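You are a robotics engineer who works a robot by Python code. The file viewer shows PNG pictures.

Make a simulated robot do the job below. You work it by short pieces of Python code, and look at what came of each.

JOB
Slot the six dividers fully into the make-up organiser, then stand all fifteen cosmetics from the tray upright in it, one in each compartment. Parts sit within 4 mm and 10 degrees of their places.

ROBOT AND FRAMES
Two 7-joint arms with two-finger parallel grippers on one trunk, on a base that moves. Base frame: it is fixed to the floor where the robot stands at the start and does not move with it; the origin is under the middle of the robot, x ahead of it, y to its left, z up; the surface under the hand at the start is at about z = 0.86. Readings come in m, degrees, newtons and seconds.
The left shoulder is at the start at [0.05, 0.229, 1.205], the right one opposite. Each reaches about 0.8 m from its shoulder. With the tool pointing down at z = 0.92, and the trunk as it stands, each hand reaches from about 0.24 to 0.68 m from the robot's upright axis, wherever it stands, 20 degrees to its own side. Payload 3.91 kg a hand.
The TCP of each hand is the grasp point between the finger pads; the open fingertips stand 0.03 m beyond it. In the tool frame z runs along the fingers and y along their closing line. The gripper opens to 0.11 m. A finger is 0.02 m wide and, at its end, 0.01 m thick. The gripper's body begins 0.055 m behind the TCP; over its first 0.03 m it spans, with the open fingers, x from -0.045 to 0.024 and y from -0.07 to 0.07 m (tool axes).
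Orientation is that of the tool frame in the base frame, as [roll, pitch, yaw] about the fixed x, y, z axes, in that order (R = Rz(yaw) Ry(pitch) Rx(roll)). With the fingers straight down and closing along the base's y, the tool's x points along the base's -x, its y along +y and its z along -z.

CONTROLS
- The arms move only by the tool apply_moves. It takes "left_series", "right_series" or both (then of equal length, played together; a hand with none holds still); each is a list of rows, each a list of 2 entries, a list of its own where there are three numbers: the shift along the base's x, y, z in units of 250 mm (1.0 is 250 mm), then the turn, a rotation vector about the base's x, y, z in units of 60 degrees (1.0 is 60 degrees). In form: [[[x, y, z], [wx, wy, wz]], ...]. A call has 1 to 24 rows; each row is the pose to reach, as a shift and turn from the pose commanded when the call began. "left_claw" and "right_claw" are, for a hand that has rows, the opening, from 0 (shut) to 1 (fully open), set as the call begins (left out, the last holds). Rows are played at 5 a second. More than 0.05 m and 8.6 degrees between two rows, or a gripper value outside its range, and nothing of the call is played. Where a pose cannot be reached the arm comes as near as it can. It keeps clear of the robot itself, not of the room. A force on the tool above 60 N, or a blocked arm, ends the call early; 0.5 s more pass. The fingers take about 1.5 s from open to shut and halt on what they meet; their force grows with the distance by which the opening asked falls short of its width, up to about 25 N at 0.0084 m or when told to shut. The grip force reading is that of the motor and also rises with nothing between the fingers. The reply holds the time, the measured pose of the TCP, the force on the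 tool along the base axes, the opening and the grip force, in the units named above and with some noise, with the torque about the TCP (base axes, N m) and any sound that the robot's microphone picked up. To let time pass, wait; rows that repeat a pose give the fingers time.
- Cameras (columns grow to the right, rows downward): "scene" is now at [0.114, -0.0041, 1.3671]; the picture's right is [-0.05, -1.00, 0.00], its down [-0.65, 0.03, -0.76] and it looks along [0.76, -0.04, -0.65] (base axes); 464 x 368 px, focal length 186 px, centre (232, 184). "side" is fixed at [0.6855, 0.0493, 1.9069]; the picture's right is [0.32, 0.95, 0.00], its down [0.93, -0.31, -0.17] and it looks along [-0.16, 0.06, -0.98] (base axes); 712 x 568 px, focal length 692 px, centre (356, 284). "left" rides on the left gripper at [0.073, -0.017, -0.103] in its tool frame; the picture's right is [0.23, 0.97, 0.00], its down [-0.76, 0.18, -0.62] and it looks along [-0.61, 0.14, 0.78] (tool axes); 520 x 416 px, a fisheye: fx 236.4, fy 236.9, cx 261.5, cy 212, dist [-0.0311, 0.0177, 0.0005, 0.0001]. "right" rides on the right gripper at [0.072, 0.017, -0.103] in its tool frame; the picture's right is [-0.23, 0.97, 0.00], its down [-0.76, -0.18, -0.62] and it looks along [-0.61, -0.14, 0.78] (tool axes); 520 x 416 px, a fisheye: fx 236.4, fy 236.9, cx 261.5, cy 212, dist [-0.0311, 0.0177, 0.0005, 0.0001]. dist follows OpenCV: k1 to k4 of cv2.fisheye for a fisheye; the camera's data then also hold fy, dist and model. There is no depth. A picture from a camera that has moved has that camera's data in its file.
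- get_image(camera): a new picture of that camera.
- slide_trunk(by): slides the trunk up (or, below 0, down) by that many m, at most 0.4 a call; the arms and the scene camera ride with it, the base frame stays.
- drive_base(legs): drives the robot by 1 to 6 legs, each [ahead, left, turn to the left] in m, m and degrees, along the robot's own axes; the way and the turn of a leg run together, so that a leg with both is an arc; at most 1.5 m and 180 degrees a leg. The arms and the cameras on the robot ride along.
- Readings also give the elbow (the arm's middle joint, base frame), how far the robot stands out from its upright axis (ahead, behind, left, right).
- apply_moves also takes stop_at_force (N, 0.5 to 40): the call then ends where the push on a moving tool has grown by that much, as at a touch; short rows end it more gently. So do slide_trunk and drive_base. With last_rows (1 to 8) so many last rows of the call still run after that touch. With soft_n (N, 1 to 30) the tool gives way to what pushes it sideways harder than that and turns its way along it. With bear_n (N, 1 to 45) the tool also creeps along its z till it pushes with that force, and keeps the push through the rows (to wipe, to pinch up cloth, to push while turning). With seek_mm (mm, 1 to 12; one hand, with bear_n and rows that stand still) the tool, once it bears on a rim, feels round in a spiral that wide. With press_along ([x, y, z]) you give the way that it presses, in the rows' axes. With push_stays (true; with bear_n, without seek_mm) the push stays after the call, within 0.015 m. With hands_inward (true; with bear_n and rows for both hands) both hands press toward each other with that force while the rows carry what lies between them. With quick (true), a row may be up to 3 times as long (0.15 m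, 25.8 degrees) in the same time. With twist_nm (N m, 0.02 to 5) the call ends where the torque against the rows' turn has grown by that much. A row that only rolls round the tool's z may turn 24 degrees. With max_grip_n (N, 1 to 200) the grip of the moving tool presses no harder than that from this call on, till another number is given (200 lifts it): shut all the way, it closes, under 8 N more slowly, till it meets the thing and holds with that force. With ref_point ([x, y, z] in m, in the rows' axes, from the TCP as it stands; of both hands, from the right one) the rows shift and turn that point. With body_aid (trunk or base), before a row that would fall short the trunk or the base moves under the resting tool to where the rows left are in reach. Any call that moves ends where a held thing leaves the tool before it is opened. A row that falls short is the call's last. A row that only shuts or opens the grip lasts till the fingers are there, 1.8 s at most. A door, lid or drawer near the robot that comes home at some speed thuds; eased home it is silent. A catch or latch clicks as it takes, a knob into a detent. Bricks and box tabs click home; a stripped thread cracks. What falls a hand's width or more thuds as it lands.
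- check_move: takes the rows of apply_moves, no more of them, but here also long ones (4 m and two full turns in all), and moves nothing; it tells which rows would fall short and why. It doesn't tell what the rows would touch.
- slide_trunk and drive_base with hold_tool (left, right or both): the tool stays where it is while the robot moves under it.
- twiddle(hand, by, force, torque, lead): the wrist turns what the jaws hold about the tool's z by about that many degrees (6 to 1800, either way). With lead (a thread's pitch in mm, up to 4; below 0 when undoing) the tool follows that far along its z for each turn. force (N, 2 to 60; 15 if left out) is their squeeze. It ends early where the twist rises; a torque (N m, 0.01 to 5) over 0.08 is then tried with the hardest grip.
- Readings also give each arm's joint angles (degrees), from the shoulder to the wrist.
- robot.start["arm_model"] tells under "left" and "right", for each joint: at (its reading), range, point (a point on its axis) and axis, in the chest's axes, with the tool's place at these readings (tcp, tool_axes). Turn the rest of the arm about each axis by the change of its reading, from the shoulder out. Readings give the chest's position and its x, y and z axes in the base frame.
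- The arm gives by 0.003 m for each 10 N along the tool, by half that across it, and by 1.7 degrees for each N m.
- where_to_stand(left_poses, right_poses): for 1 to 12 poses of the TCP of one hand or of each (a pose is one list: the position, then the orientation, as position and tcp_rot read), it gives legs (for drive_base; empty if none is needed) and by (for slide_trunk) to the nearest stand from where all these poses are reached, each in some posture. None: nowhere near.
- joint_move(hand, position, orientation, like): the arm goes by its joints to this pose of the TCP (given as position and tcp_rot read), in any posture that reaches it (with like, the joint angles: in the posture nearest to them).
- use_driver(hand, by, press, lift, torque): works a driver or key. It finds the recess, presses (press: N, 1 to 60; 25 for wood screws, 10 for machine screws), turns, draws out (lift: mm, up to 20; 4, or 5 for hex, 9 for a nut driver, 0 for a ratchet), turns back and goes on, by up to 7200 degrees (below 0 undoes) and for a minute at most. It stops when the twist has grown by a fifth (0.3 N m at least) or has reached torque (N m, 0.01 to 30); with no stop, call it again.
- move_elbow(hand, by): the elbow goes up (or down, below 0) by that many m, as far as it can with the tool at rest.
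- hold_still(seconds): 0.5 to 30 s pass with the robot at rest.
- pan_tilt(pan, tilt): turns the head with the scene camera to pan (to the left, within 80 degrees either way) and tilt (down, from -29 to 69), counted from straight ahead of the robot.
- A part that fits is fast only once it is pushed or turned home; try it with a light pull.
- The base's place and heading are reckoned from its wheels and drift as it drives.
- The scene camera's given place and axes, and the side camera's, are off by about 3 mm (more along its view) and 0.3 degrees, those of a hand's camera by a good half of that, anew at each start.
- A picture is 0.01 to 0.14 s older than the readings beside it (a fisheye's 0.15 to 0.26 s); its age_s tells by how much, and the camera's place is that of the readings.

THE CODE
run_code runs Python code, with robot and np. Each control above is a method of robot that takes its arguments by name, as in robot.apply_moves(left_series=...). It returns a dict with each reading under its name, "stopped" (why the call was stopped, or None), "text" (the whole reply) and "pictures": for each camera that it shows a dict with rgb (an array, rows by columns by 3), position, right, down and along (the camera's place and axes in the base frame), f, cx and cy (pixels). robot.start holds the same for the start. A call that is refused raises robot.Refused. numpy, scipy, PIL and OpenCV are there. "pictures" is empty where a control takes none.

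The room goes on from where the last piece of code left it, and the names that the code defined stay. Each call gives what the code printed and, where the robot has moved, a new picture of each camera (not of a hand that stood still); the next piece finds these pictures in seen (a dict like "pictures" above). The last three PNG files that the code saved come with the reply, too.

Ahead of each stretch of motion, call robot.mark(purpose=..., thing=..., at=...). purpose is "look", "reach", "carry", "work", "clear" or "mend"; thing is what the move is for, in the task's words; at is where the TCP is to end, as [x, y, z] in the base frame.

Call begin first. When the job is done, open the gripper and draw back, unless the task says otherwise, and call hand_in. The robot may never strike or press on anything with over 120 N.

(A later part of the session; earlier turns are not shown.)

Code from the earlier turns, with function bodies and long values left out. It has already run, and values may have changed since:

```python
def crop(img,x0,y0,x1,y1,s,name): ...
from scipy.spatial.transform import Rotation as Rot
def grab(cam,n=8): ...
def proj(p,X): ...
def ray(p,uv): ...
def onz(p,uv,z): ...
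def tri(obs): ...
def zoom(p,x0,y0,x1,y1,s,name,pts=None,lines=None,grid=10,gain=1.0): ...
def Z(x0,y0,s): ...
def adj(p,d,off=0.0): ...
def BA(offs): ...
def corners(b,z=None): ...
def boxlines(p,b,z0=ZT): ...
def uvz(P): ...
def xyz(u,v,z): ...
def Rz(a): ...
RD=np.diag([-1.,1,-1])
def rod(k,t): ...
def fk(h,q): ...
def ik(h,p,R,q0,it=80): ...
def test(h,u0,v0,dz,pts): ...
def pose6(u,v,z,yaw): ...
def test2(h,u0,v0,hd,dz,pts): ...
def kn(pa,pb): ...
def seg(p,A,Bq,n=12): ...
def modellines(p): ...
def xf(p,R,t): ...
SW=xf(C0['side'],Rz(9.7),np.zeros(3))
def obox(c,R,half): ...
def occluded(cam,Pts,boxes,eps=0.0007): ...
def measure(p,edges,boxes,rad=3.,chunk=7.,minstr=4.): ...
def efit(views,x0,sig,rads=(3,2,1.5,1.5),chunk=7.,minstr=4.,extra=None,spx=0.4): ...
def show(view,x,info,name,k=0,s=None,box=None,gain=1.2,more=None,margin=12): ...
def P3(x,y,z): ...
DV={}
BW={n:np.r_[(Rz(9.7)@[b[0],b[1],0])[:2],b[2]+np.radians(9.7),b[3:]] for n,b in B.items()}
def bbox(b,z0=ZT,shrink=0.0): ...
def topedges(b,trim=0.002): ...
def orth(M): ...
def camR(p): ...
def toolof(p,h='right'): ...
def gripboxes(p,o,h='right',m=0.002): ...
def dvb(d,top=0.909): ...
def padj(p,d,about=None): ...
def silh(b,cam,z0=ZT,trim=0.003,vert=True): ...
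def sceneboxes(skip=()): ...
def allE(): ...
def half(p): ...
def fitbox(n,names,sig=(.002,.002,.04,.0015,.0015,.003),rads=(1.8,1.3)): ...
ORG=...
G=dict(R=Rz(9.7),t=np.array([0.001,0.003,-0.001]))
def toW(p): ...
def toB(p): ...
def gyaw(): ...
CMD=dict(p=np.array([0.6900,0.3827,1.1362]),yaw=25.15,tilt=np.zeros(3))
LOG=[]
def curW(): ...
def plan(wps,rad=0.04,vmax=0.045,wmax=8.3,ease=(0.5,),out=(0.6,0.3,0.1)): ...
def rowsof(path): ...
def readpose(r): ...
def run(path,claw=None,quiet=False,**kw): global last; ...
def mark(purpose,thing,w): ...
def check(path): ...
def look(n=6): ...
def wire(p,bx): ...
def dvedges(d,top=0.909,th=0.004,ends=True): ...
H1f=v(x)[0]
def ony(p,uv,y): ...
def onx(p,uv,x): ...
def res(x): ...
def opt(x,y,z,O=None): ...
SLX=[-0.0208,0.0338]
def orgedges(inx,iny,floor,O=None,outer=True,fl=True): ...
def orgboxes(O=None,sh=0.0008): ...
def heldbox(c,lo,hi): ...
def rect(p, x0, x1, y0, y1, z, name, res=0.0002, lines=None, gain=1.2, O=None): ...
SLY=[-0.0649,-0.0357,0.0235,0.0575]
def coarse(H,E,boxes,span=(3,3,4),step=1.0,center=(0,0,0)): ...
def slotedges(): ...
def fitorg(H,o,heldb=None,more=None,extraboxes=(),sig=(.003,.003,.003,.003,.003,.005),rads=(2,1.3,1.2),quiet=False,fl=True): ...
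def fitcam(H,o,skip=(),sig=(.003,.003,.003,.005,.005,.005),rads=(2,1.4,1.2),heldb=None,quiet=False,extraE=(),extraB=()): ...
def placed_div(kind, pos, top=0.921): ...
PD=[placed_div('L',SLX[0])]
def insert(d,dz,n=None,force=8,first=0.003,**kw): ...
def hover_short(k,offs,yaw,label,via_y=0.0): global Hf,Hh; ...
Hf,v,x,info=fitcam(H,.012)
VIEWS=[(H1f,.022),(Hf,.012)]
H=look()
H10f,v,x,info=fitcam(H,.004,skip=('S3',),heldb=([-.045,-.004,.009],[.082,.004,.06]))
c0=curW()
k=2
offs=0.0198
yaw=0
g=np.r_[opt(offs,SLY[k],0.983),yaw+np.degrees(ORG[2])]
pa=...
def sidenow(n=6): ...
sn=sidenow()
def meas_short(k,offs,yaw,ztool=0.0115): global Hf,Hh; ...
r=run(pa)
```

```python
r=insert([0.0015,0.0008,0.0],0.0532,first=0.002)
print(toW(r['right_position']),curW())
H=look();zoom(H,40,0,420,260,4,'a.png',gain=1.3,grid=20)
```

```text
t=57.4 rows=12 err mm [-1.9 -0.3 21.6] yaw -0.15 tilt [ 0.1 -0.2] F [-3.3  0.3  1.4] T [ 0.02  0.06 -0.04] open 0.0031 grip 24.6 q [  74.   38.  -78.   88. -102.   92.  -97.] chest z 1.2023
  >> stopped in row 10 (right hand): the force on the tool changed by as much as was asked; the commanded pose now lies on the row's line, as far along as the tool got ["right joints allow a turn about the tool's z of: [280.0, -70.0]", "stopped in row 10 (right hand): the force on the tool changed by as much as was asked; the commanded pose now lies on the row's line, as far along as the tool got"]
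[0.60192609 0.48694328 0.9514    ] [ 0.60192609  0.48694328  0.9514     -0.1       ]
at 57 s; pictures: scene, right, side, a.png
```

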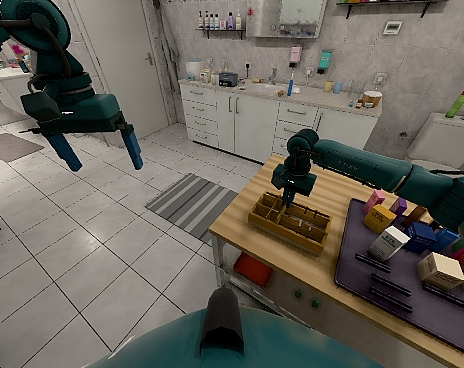

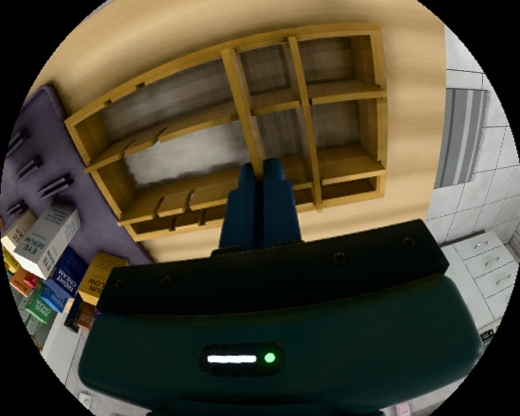

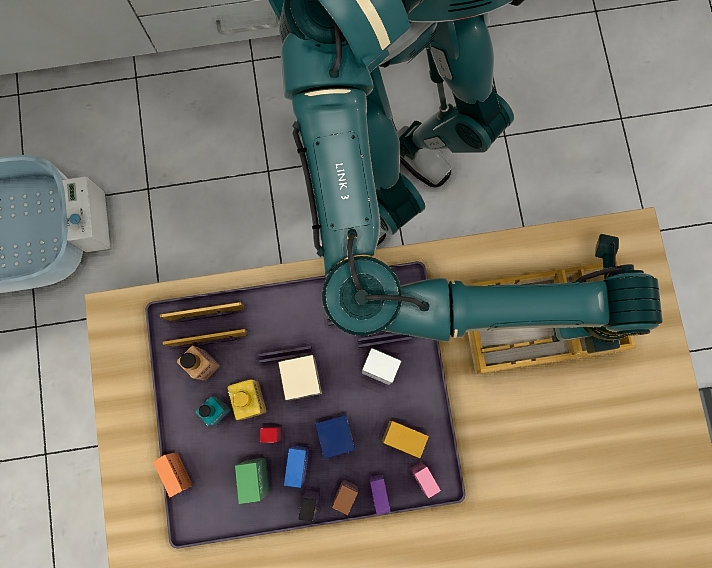

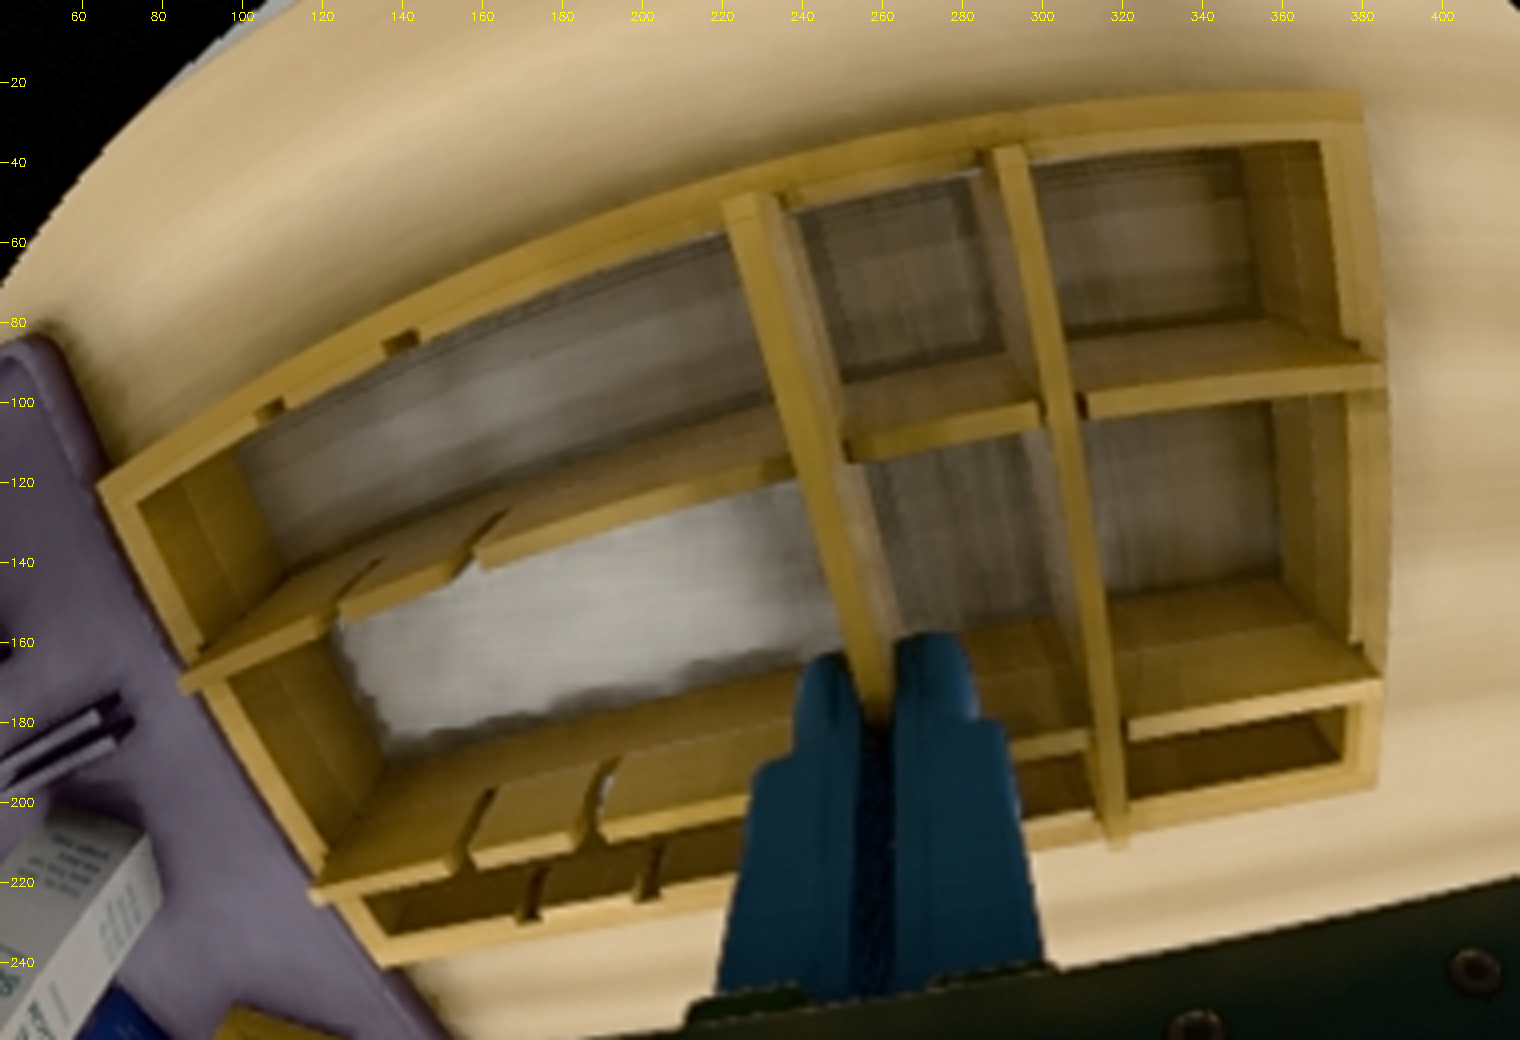

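```python
pz=CMD['p'][2];CMD['p']=LOG[-1][0].copy();CMD['p'][2]=pz;CMD['yaw']=LOG[-1][1]
print(curW())
meas_short(2,0.0198,0,0.013)
gl=[[[-.065,y+s*.002],[.065,y+s*.002]] for y in SLY for s in(-1,1)]+[[[xx+s*.002,-.113],[xx+s*.002,.113]] for xx in SLX for s in(-1,1)]+[[[s*xx,-.11],[s*xx,.11]] for xx in(.0566,.0596) for s in(-1,1)]
rect(Hf,-.07,.07,-.02,.115,0.921,'c.png',res=0.00012,lines=gl,gain=1.4)
```

```text
[0.60378333 0.48728706 0.9514     0.04807527]
cam adj [-0.3 -0.8 -2.7] [-0.27 -0.37  0.04] n 276 rms 0.39 | tcp [0.6013 0.4867 0.9514] tcp-cmd [-2.5 -0.6 -0. ] rot [ 0.18 -0.41 -0.05]
tcp in organiser frame mm [18.81 23.71] slot y 23.5 tool rot [ 0.18 -0.41 -0.05]
at 57 s; pictures: a.png, b.png, c.png
```

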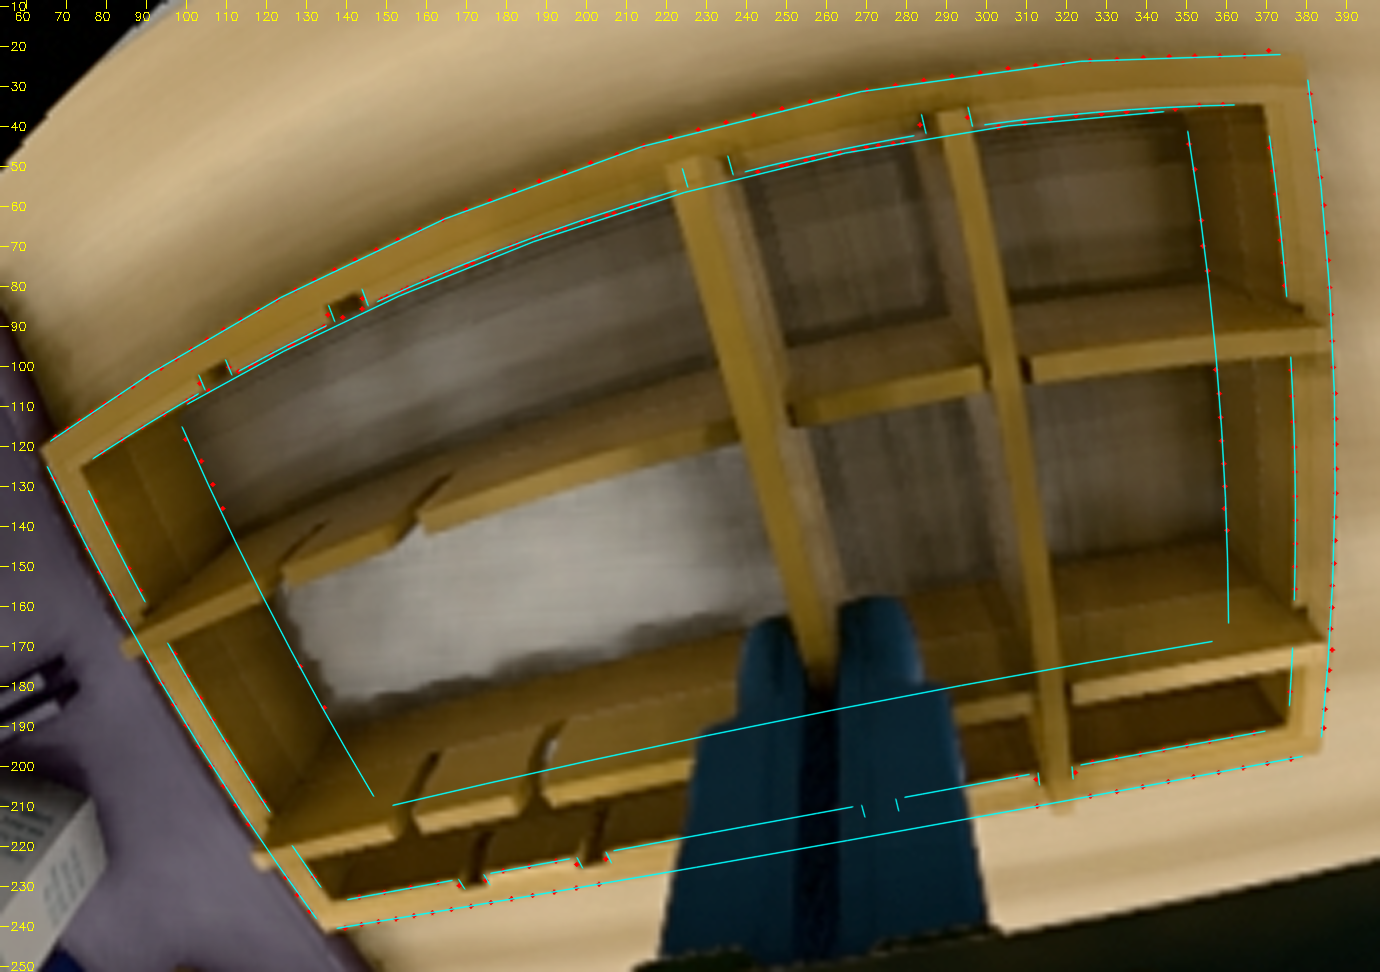

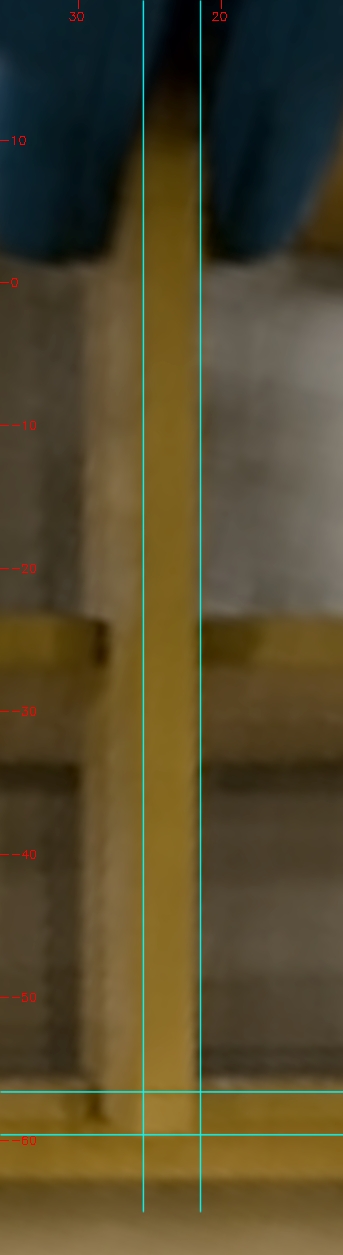

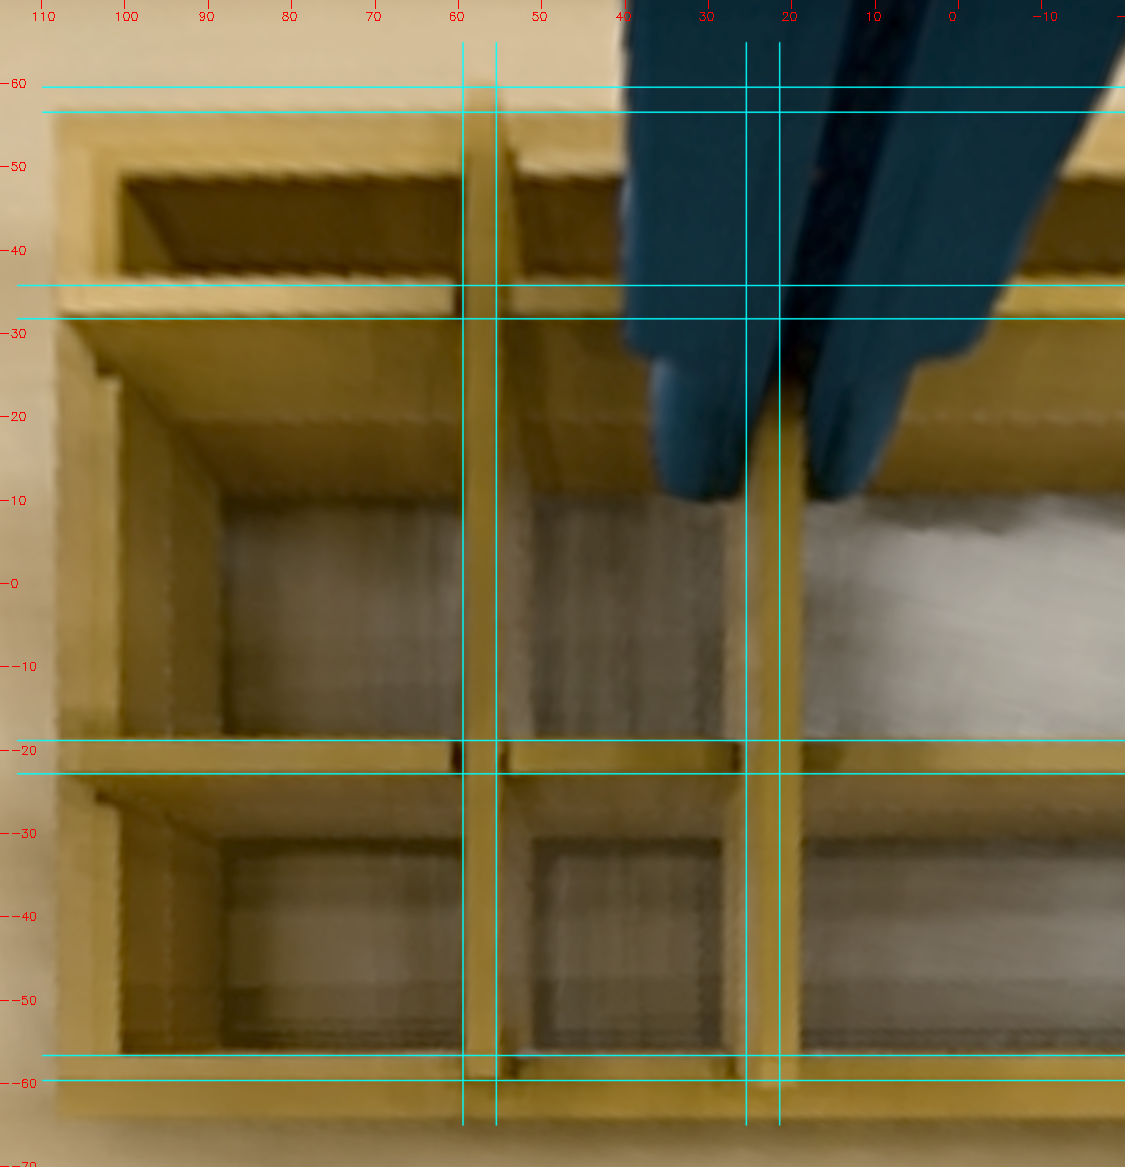

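```python
def run(path,claw=None,quiet=False,**kw):
    global last
    rows=rowsof(path)
    if claw is not None: kw['right_claw']=float(claw/0.11)
    r=robot.apply_moves(right_series=rows,**kw);last=r
    CMD['p']=toB(path[-1][:3]);CMD['yaw']=path[-1][3]-gyaw()
    p,y,tl=readpose(r)
    LOG.append((CMD['p'].copy(),CMD['yaw'],p,y,tl,r['stopped'],r['right_joint angles']))
    if not quiet:
        print(f"t={r['time']} rows={len(rows)} z={toW(p)[2]:.4f} err mm {np.round(G['R']@(p-CMD['p'])*1e3,1)} yaw {y-CMD['yaw']:.2f} tilt {np.round((G['R']@tl)[:2],2)} F {np.round(G['R']@r['right_wrist_force'],1)} T {np.round(G['R']@r['right_ft_torque'],2)} open {r['right_opening']} grip {r['right_gripper_force']} q {np.round(r['right_joint angles'])}")
        ex=[l for l in r['text'].split('\n') if not l.startswith(('time','left_','right_','trunk travel','robot x','stands out','chest','head pan','stops so far','right joints allow'))]
        if ex or r['stopped']: print('  >>',ex)
    if r['stopped']:
        if "row's line" in r['stopped']: CMD['p'][2]=p[2]     # vertical rows: xy stays as commanded
        else: CMD['p']=p.copy();CMD['yaw']=y
    return r
mark('carry','short divider 2',np.r_[curW()[:2],0.933])
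r=insert([-0.0008,-0.0001,0.0],0.0205,first=-0.0005,force=10)
print(toW(r['right_position']),curW())
H=look();zoom(H,40,0,420,260,4,'a.png',gain=1.3,grid=20)
```

```text
t=58.8 rows=6 z=0.9501 err mm [-0.9 -0.3 19.2] yaw -0.15 tilt [ 0.1 -0.1] F [-3.4  0.   0.5] T [-0.01  0.08  0.01] open 0.0031 grip 25.1 q [  74.   38.  -78.   88. -102.   92.  -97.]
  >> ["stopped in row 4 (right hand): the force on the tool changed by as much as was asked; the commanded pose now lies on the row's line, as far along as the tool got"]
[0.60204151 0.48686156 0.9501    ] [0.60298333 0.48718706 0.9501     0.04807527]
at 59 s; pictures: scene, side, a.png
```

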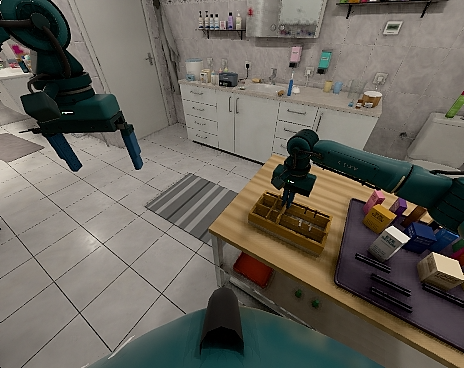

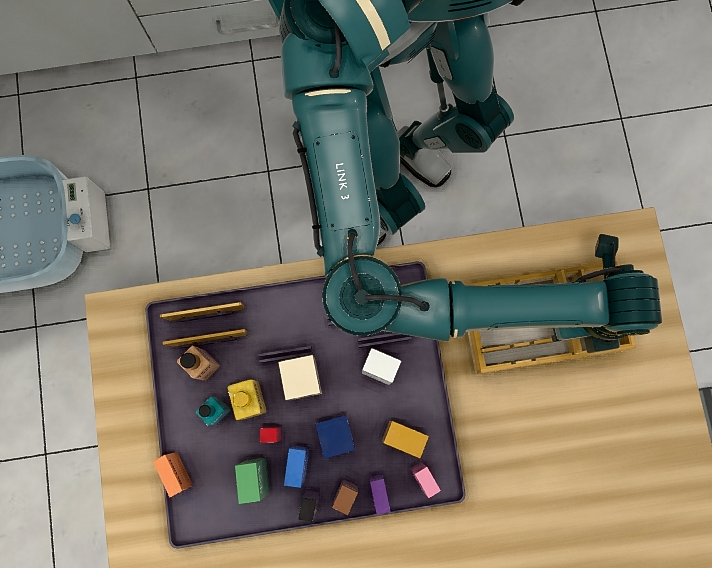

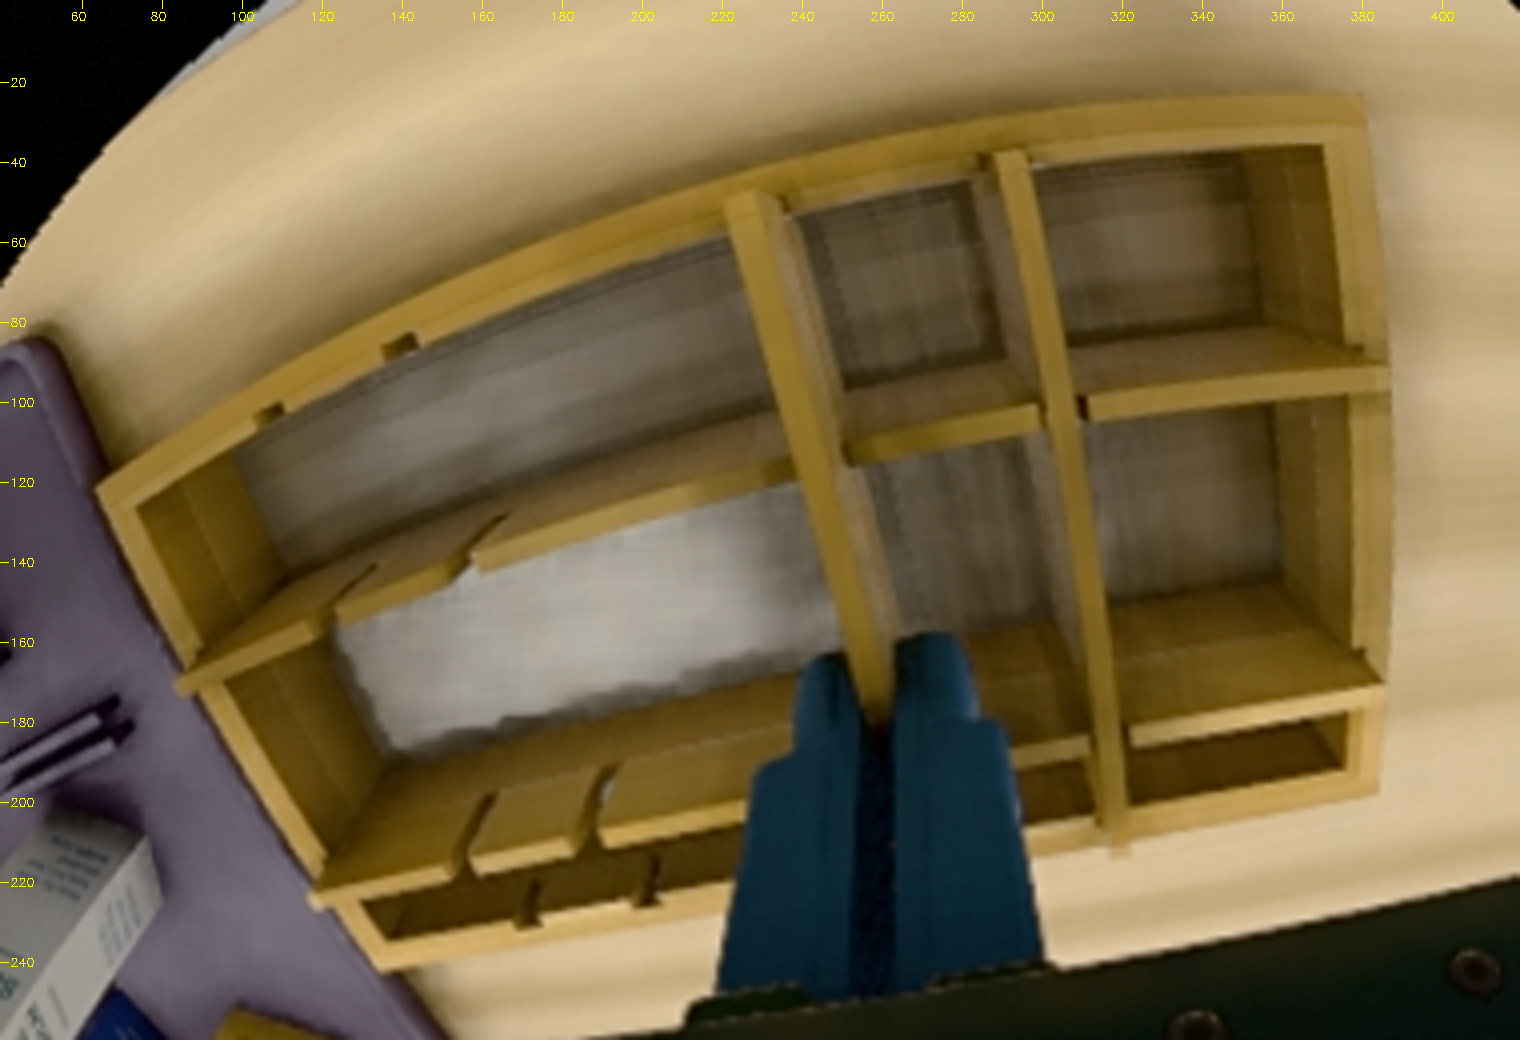

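```python
c0=curW();g=c0+[-0.0012,0,0.001,0]
mark('mend','short divider 2',g)
r=run([g,g])
print(toW(r['right_position']),curW())
meas_short(2,0.0198,0,0.013)
```

```text
t=59.2 rows=2 z=0.9508 err mm [ 0.6 -0.8 -0.3] yaw -0.15 tilt [ 0.1 -0.3] F [-0.2 -0.  -1.3] T [0.07 0.01 0.02] open 0.0031 grip 25.1 q [  74.   38.  -78.   88. -102.   92.  -97.]
[0.60242147 0.48641926 0.9508    ] [0.60178333 0.48718706 0.9511     0.04807527]
cam adj [ 0.8 -1.  -4.2] [-0.07 -0.11  0.23] n 278 rms 0.34 | tcp [0.6007 0.4867 0.9504] tcp-cmd [-1.1 -0.5 -0.7] rot [ 0.22 -0.37 -0.02]
tcp in organiser frame mm [18.19 23.68] slot y 23.5 tool rot [ 0.22 -0.37 -0.02]
at 59 s; pictures: scene, side, a.png, b.png
```

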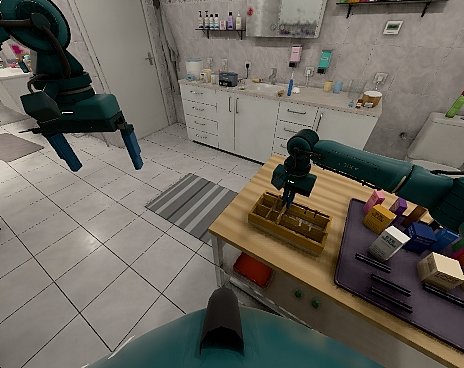

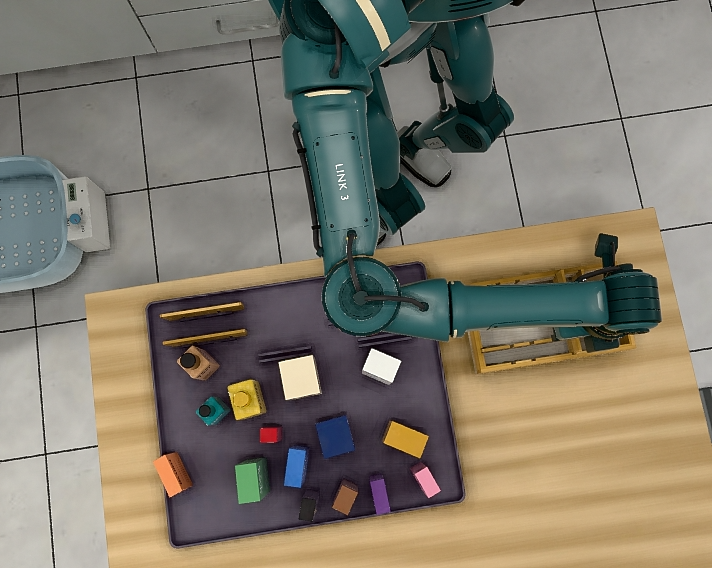

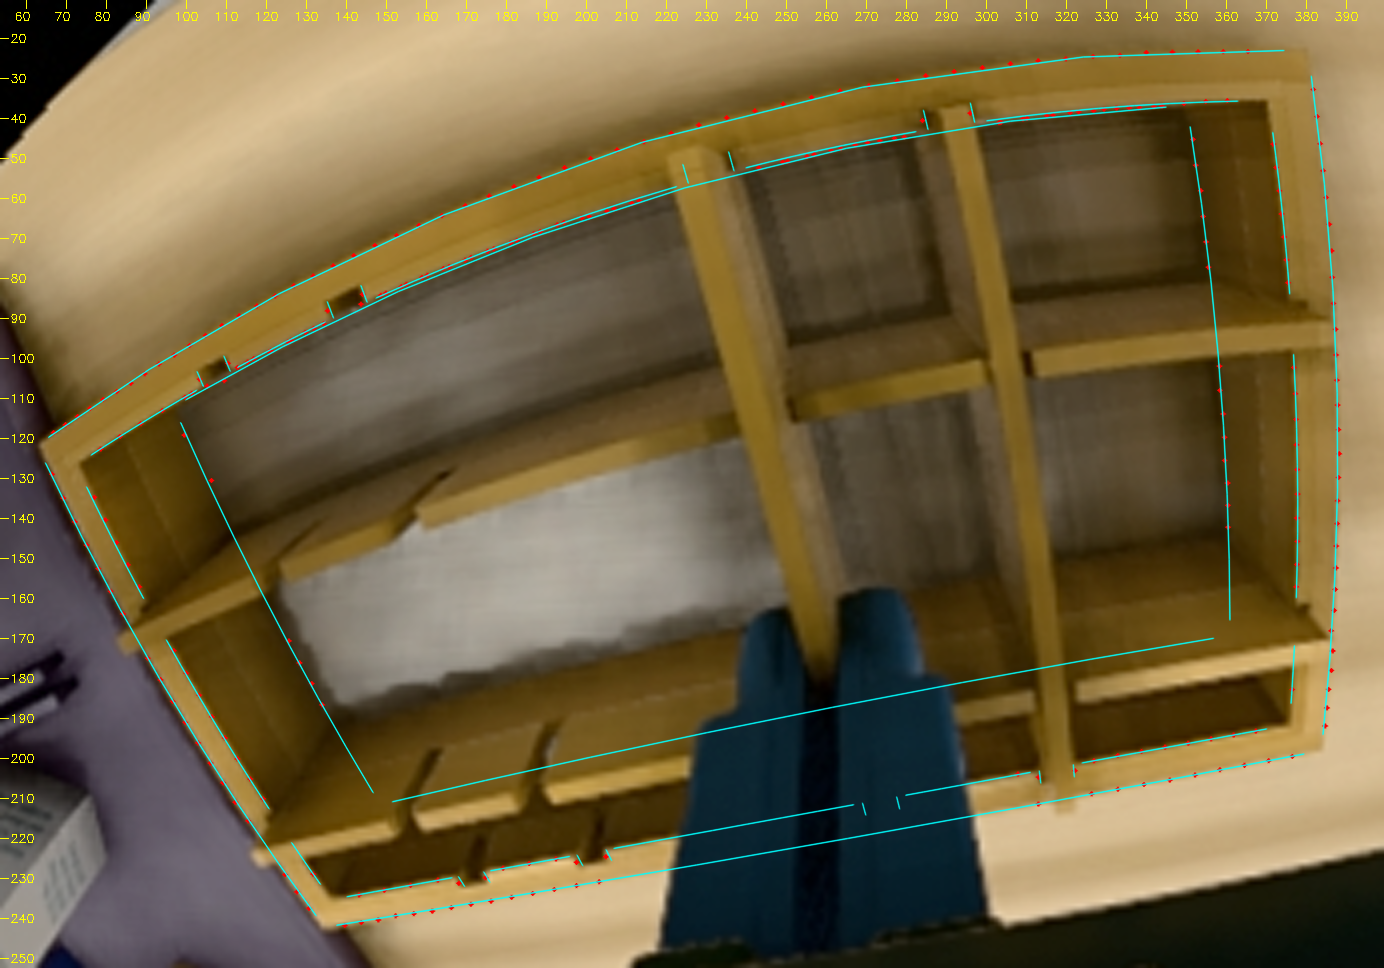

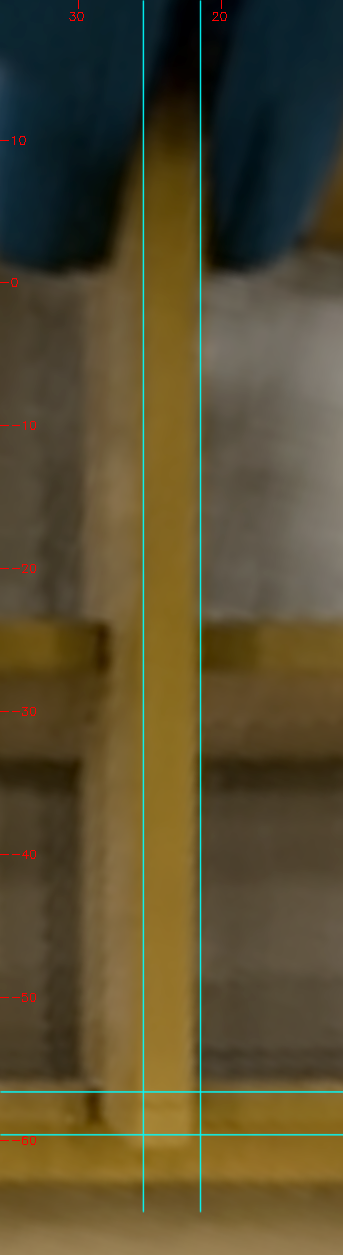

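```python
mark('carry','short divider 2',np.r_[curW()[:2],0.933])
r=insert([0,0,0.0],0.0205,first=0.002,force=10)
print(toW(r['right_position']),curW())
H=look();zoom(H,40,0,420,260,4,'a.png',gain=1.3,grid=20)
```

```text
t=60.5 rows=5 z=0.9499 err mm [-0.9 -0.8 19.3] yaw -0.15 tilt [-0.  -0.4] F [-0.6 -0.3  2.1] T [-0.04 -0.06 -0.01] open 0.0031 grip 25.6 q [  74.   38.  -78.   88. -103.   91.  -97.]
  >> ["stopped in row 4 (right hand): the force on the tool changed by as much as was asked; the commanded pose now lies on the row's line, as far along as the tool got"]
[0.60090921 0.48636366 0.9499    ] [0.60178333 0.48718706 0.9499     0.04807527]
at 61 s; pictures: scene, side, a.png
```

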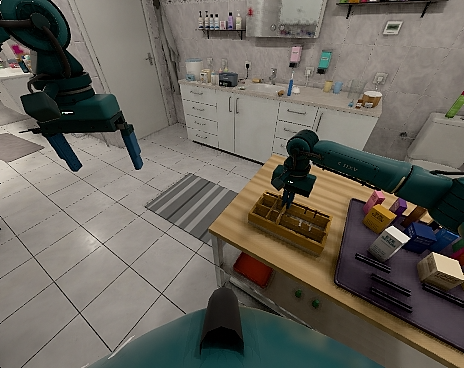

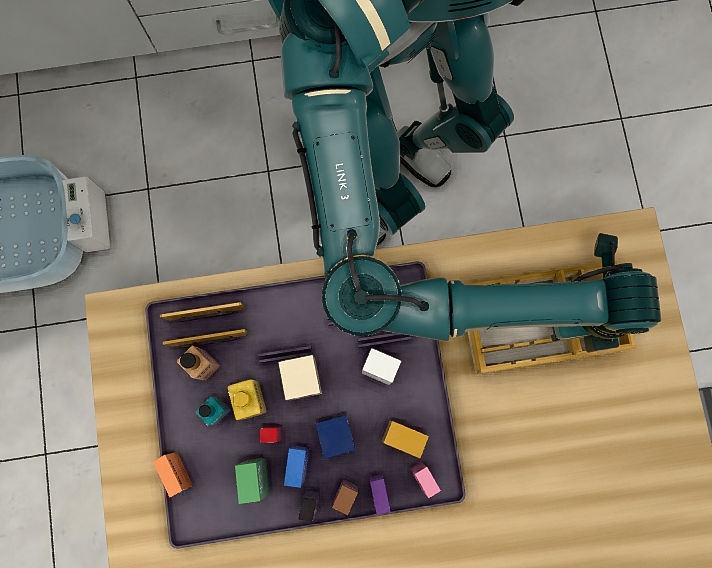

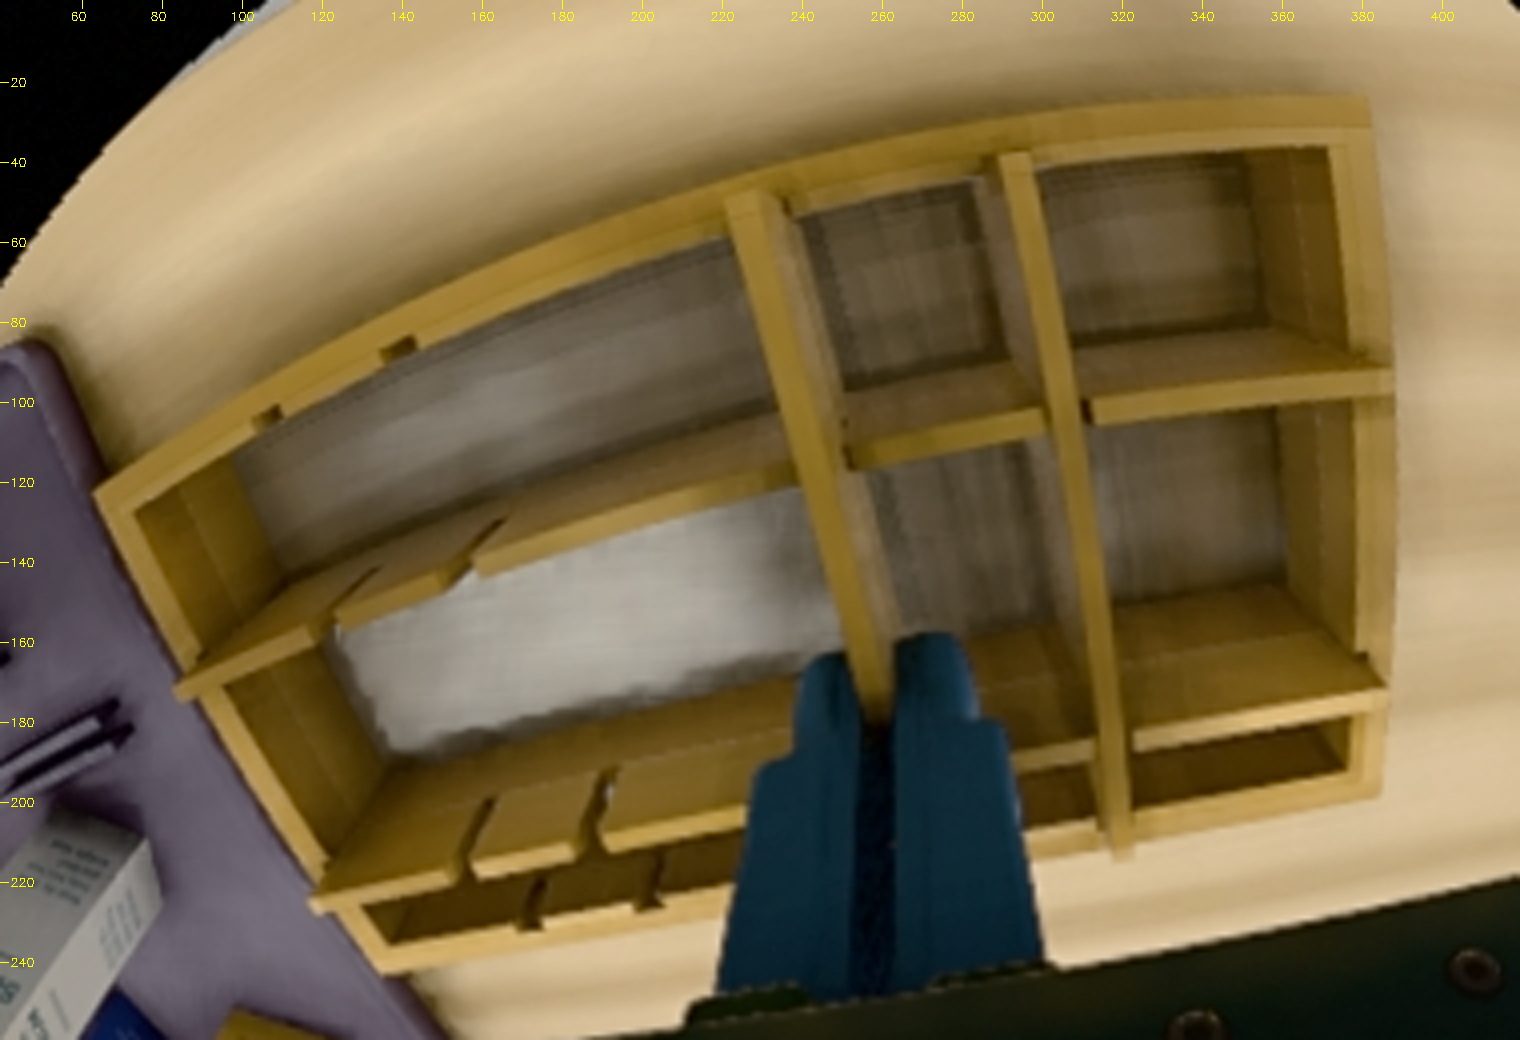

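```python
H=look(16)
zoom(H,205,30,265,130,12,'a.png',gain=1.5,grid=5)
zoom(H,225,125,335,225,10,'b.png',gain=1.6,grid=5)
sn=sidenow();sc=grab('scene',10);zoom(sc,245,175,340,260,12,'c.png',gain=1.5,grid=5)
```

```text
at 61 s; pictures: a.png, b.png, c.png
```

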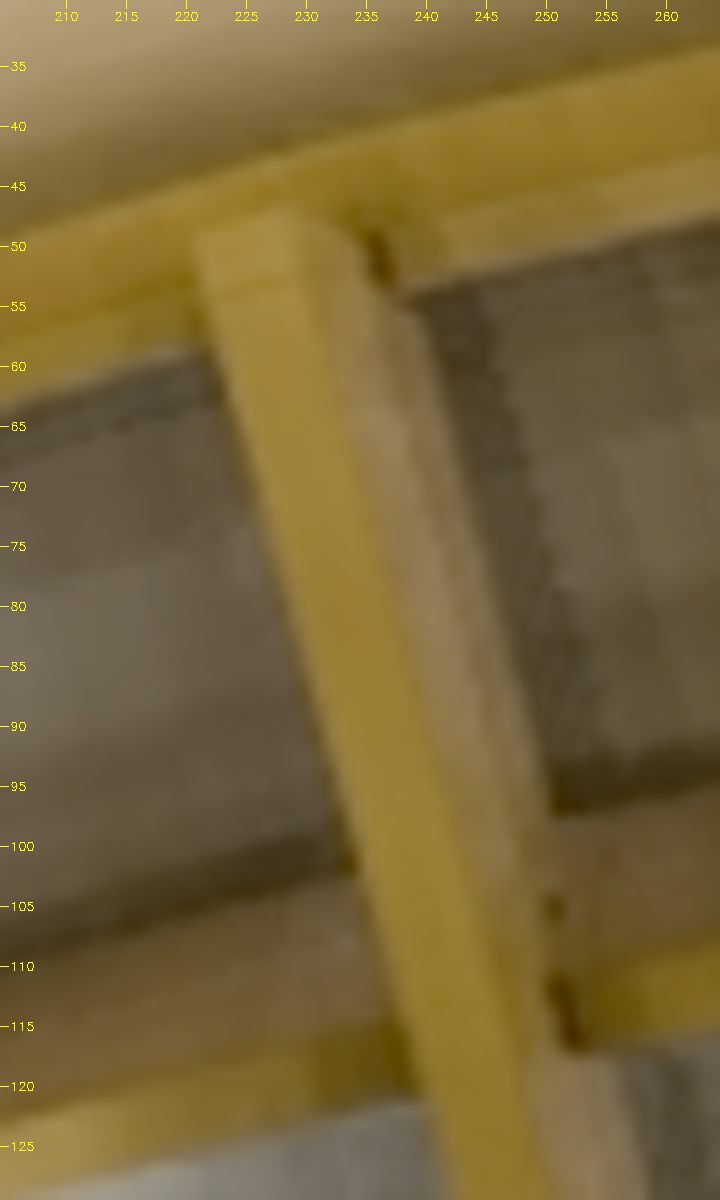

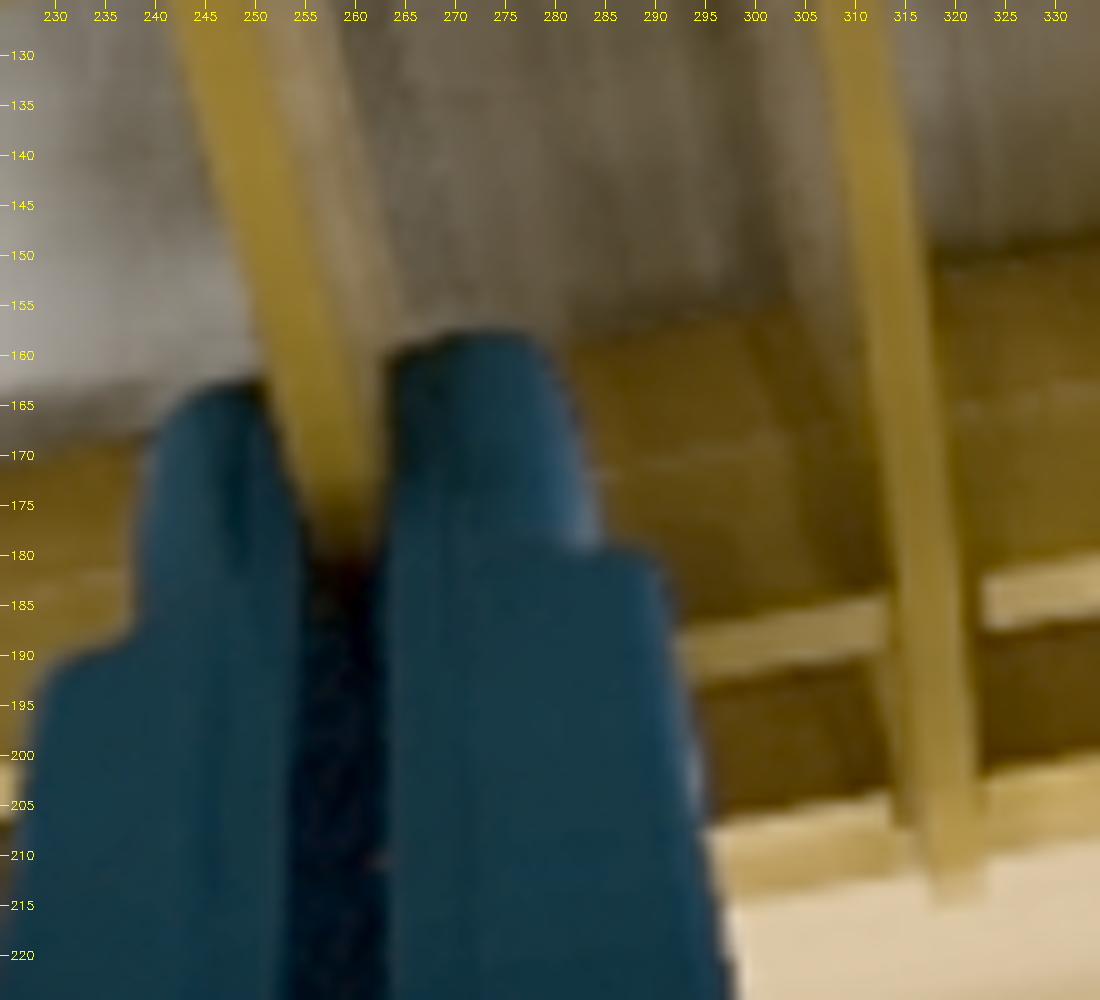

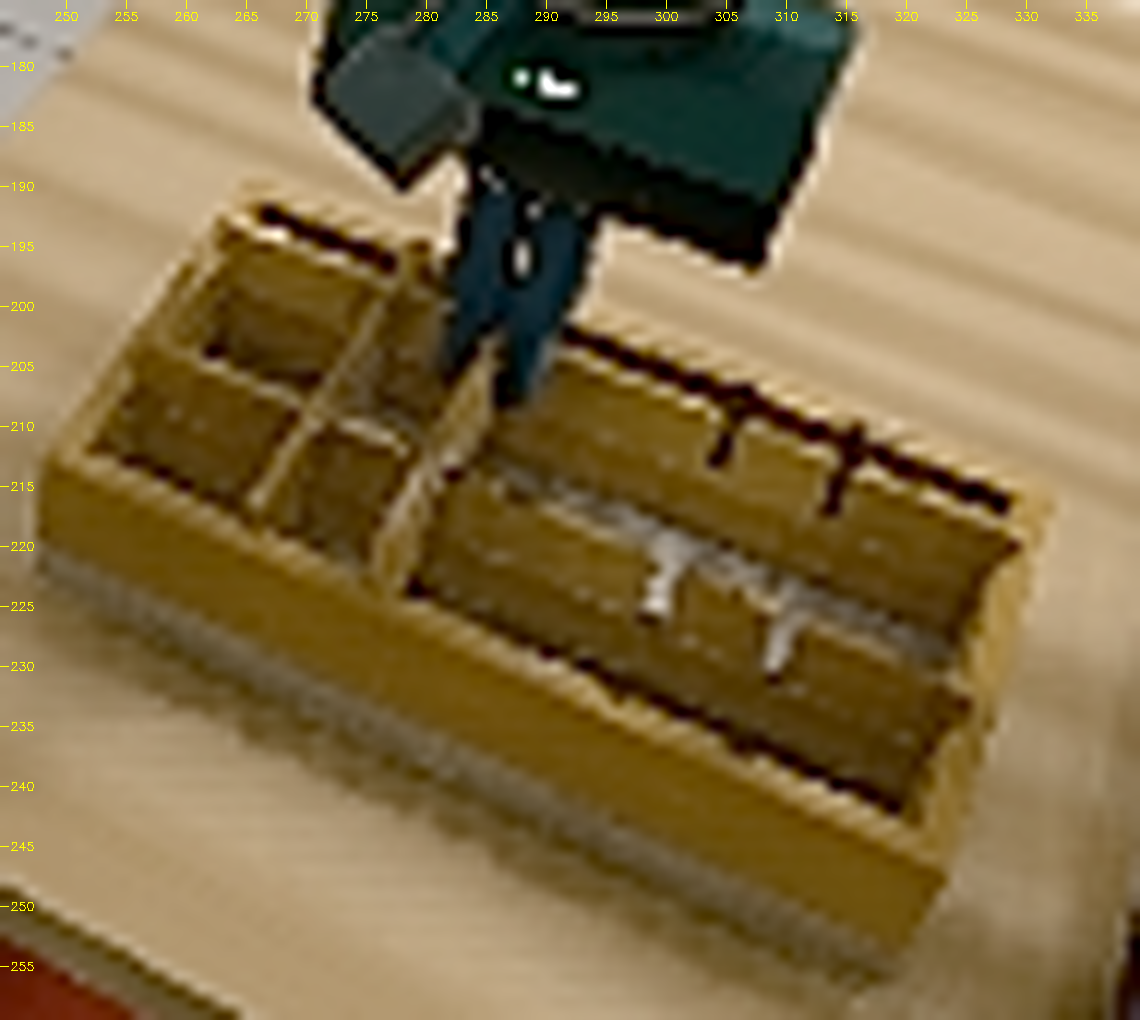

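```python
c0=curW();g=c0+[0,0,-0.002,0]
mark('mend','short divider 2',g)
r=run([g,g,g,g])
print(r['text'])
```

```text
t=61.4 rows=4 z=0.9497 err mm [-1.  -0.7  1.8] yaw -0.25 tilt [ 0.1 -0.6] F [-0.8 -1.4  5.9] T [-0.07 -0.17 -0.06] open 0.0031 grip 25.5 q [  74.   38.  -78.   88. -103.   91.  -97.]
time: 61.4
left_position: [0.4146, 0.7224, 1.1774]
left_tcp_rot: [-179.9, 0.1, -154.6]
left_wrist_force: [-0.5, -0.4, 0.7]
left_mean force: [-0.13, 0.17, -0.01]
left_ft_torque: [0.0, 0.0, 0.01]
left_opening: 0.11
left_gripper_force: 0.1
left_joint angles: [-35.1, 138.4, 47.6, 103.0, -52.9, 82.8, -136.1]
left_elbow: [0.1278, 0.8042, 1.3943]
right_position: [0.6719, 0.3751, 0.9507]
right_tcp_rot: [179.9, 0.6, 170.1]
right_wrist_force: [-1.0, -1.2, 5.9]
right_mean force: [-1.22, -0.67, 6.21]
right_ft_torque: [-0.1, -0.16, -0.06]
right_opening: 0.0031
right_gripper_force: 25.5
right_joint angles: [74.3, 38.3, -78.2, 88.0, -102.9, 91.3, -96.7]
right_elbow: [0.5674, 0.0904, 1.1372]
right joints allow a turn about the tool's z of: [280.0, -70.0]
trunk travel left (down, up): [-0.422, 0.081]
robot x, y, heading: [0.1243, 0.3339, 25.1]
stands out: [0.564, 0.295, 0.498, 0.474]
chest position: [0.1246, 0.3339, 1.2025]
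chest axes: [[0.9046, 0.4262, 0.0007], [-0.4262, 0.9046, -0.0002], [-0.0007, -0.0001, 1.0]]
head pan, tilt: [-2.8, 40.3]
stops so far: 1
at 61 s; pictures: scene, side
```

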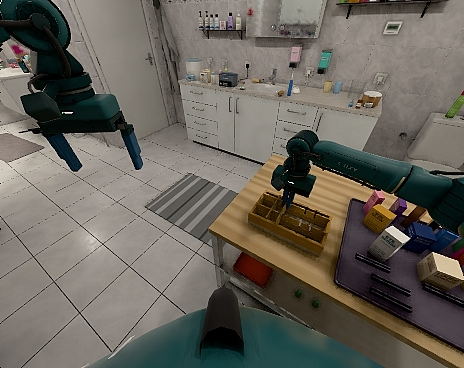

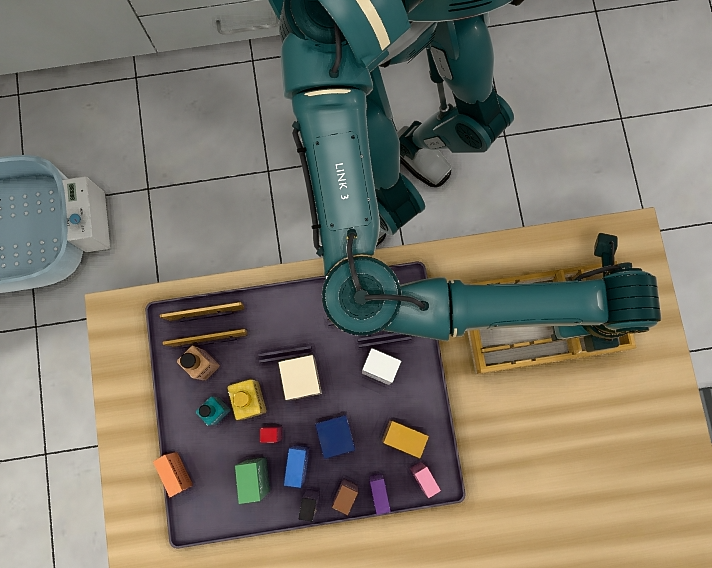

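```python
c0=curW()
mark('mend','short divider 2',np.r_[c0[:2],0.933])
pa=[c0+[-.0007,0,.0018,0],c0+[-.0014,0,.0018,0],c0+[-.0014,0,.0005,0],c0+[-.0014,0,-.002,0],c0+[-.001,0,-.007,0],c0+[-.0005,0,-.012,0],c0+[-.0003,0,-.017,0]]
r=run(np.array(pa),stop_at_force=9)
print(toW(r['right_position']),curW())
H=look();zoom(H,40,0,420,260,4,'a.png',gain=1.3,grid=20)
```

```text
t=63.1 rows=7 z=0.9497 err mm [-0.8 -1.2 18.8] yaw -0.25 tilt [ 0.2 -0.7] F [1.9 1.3 0.7] T [ 0.02 -0.14  0.02] open 0.0031 grip 25.1 q [  74.   38.  -78.   88. -103.   91.  -96.]
  >> ["stopped in row 6 (right hand): the force on the tool changed by as much as was asked; the commanded pose now lies on the row's line, as far along as the tool got"]
[0.60066405 0.48601741 0.9497    ] [0.60148333 0.48718706 0.9497     0.04807527]
at 63 s; pictures: scene, side, a.png
```

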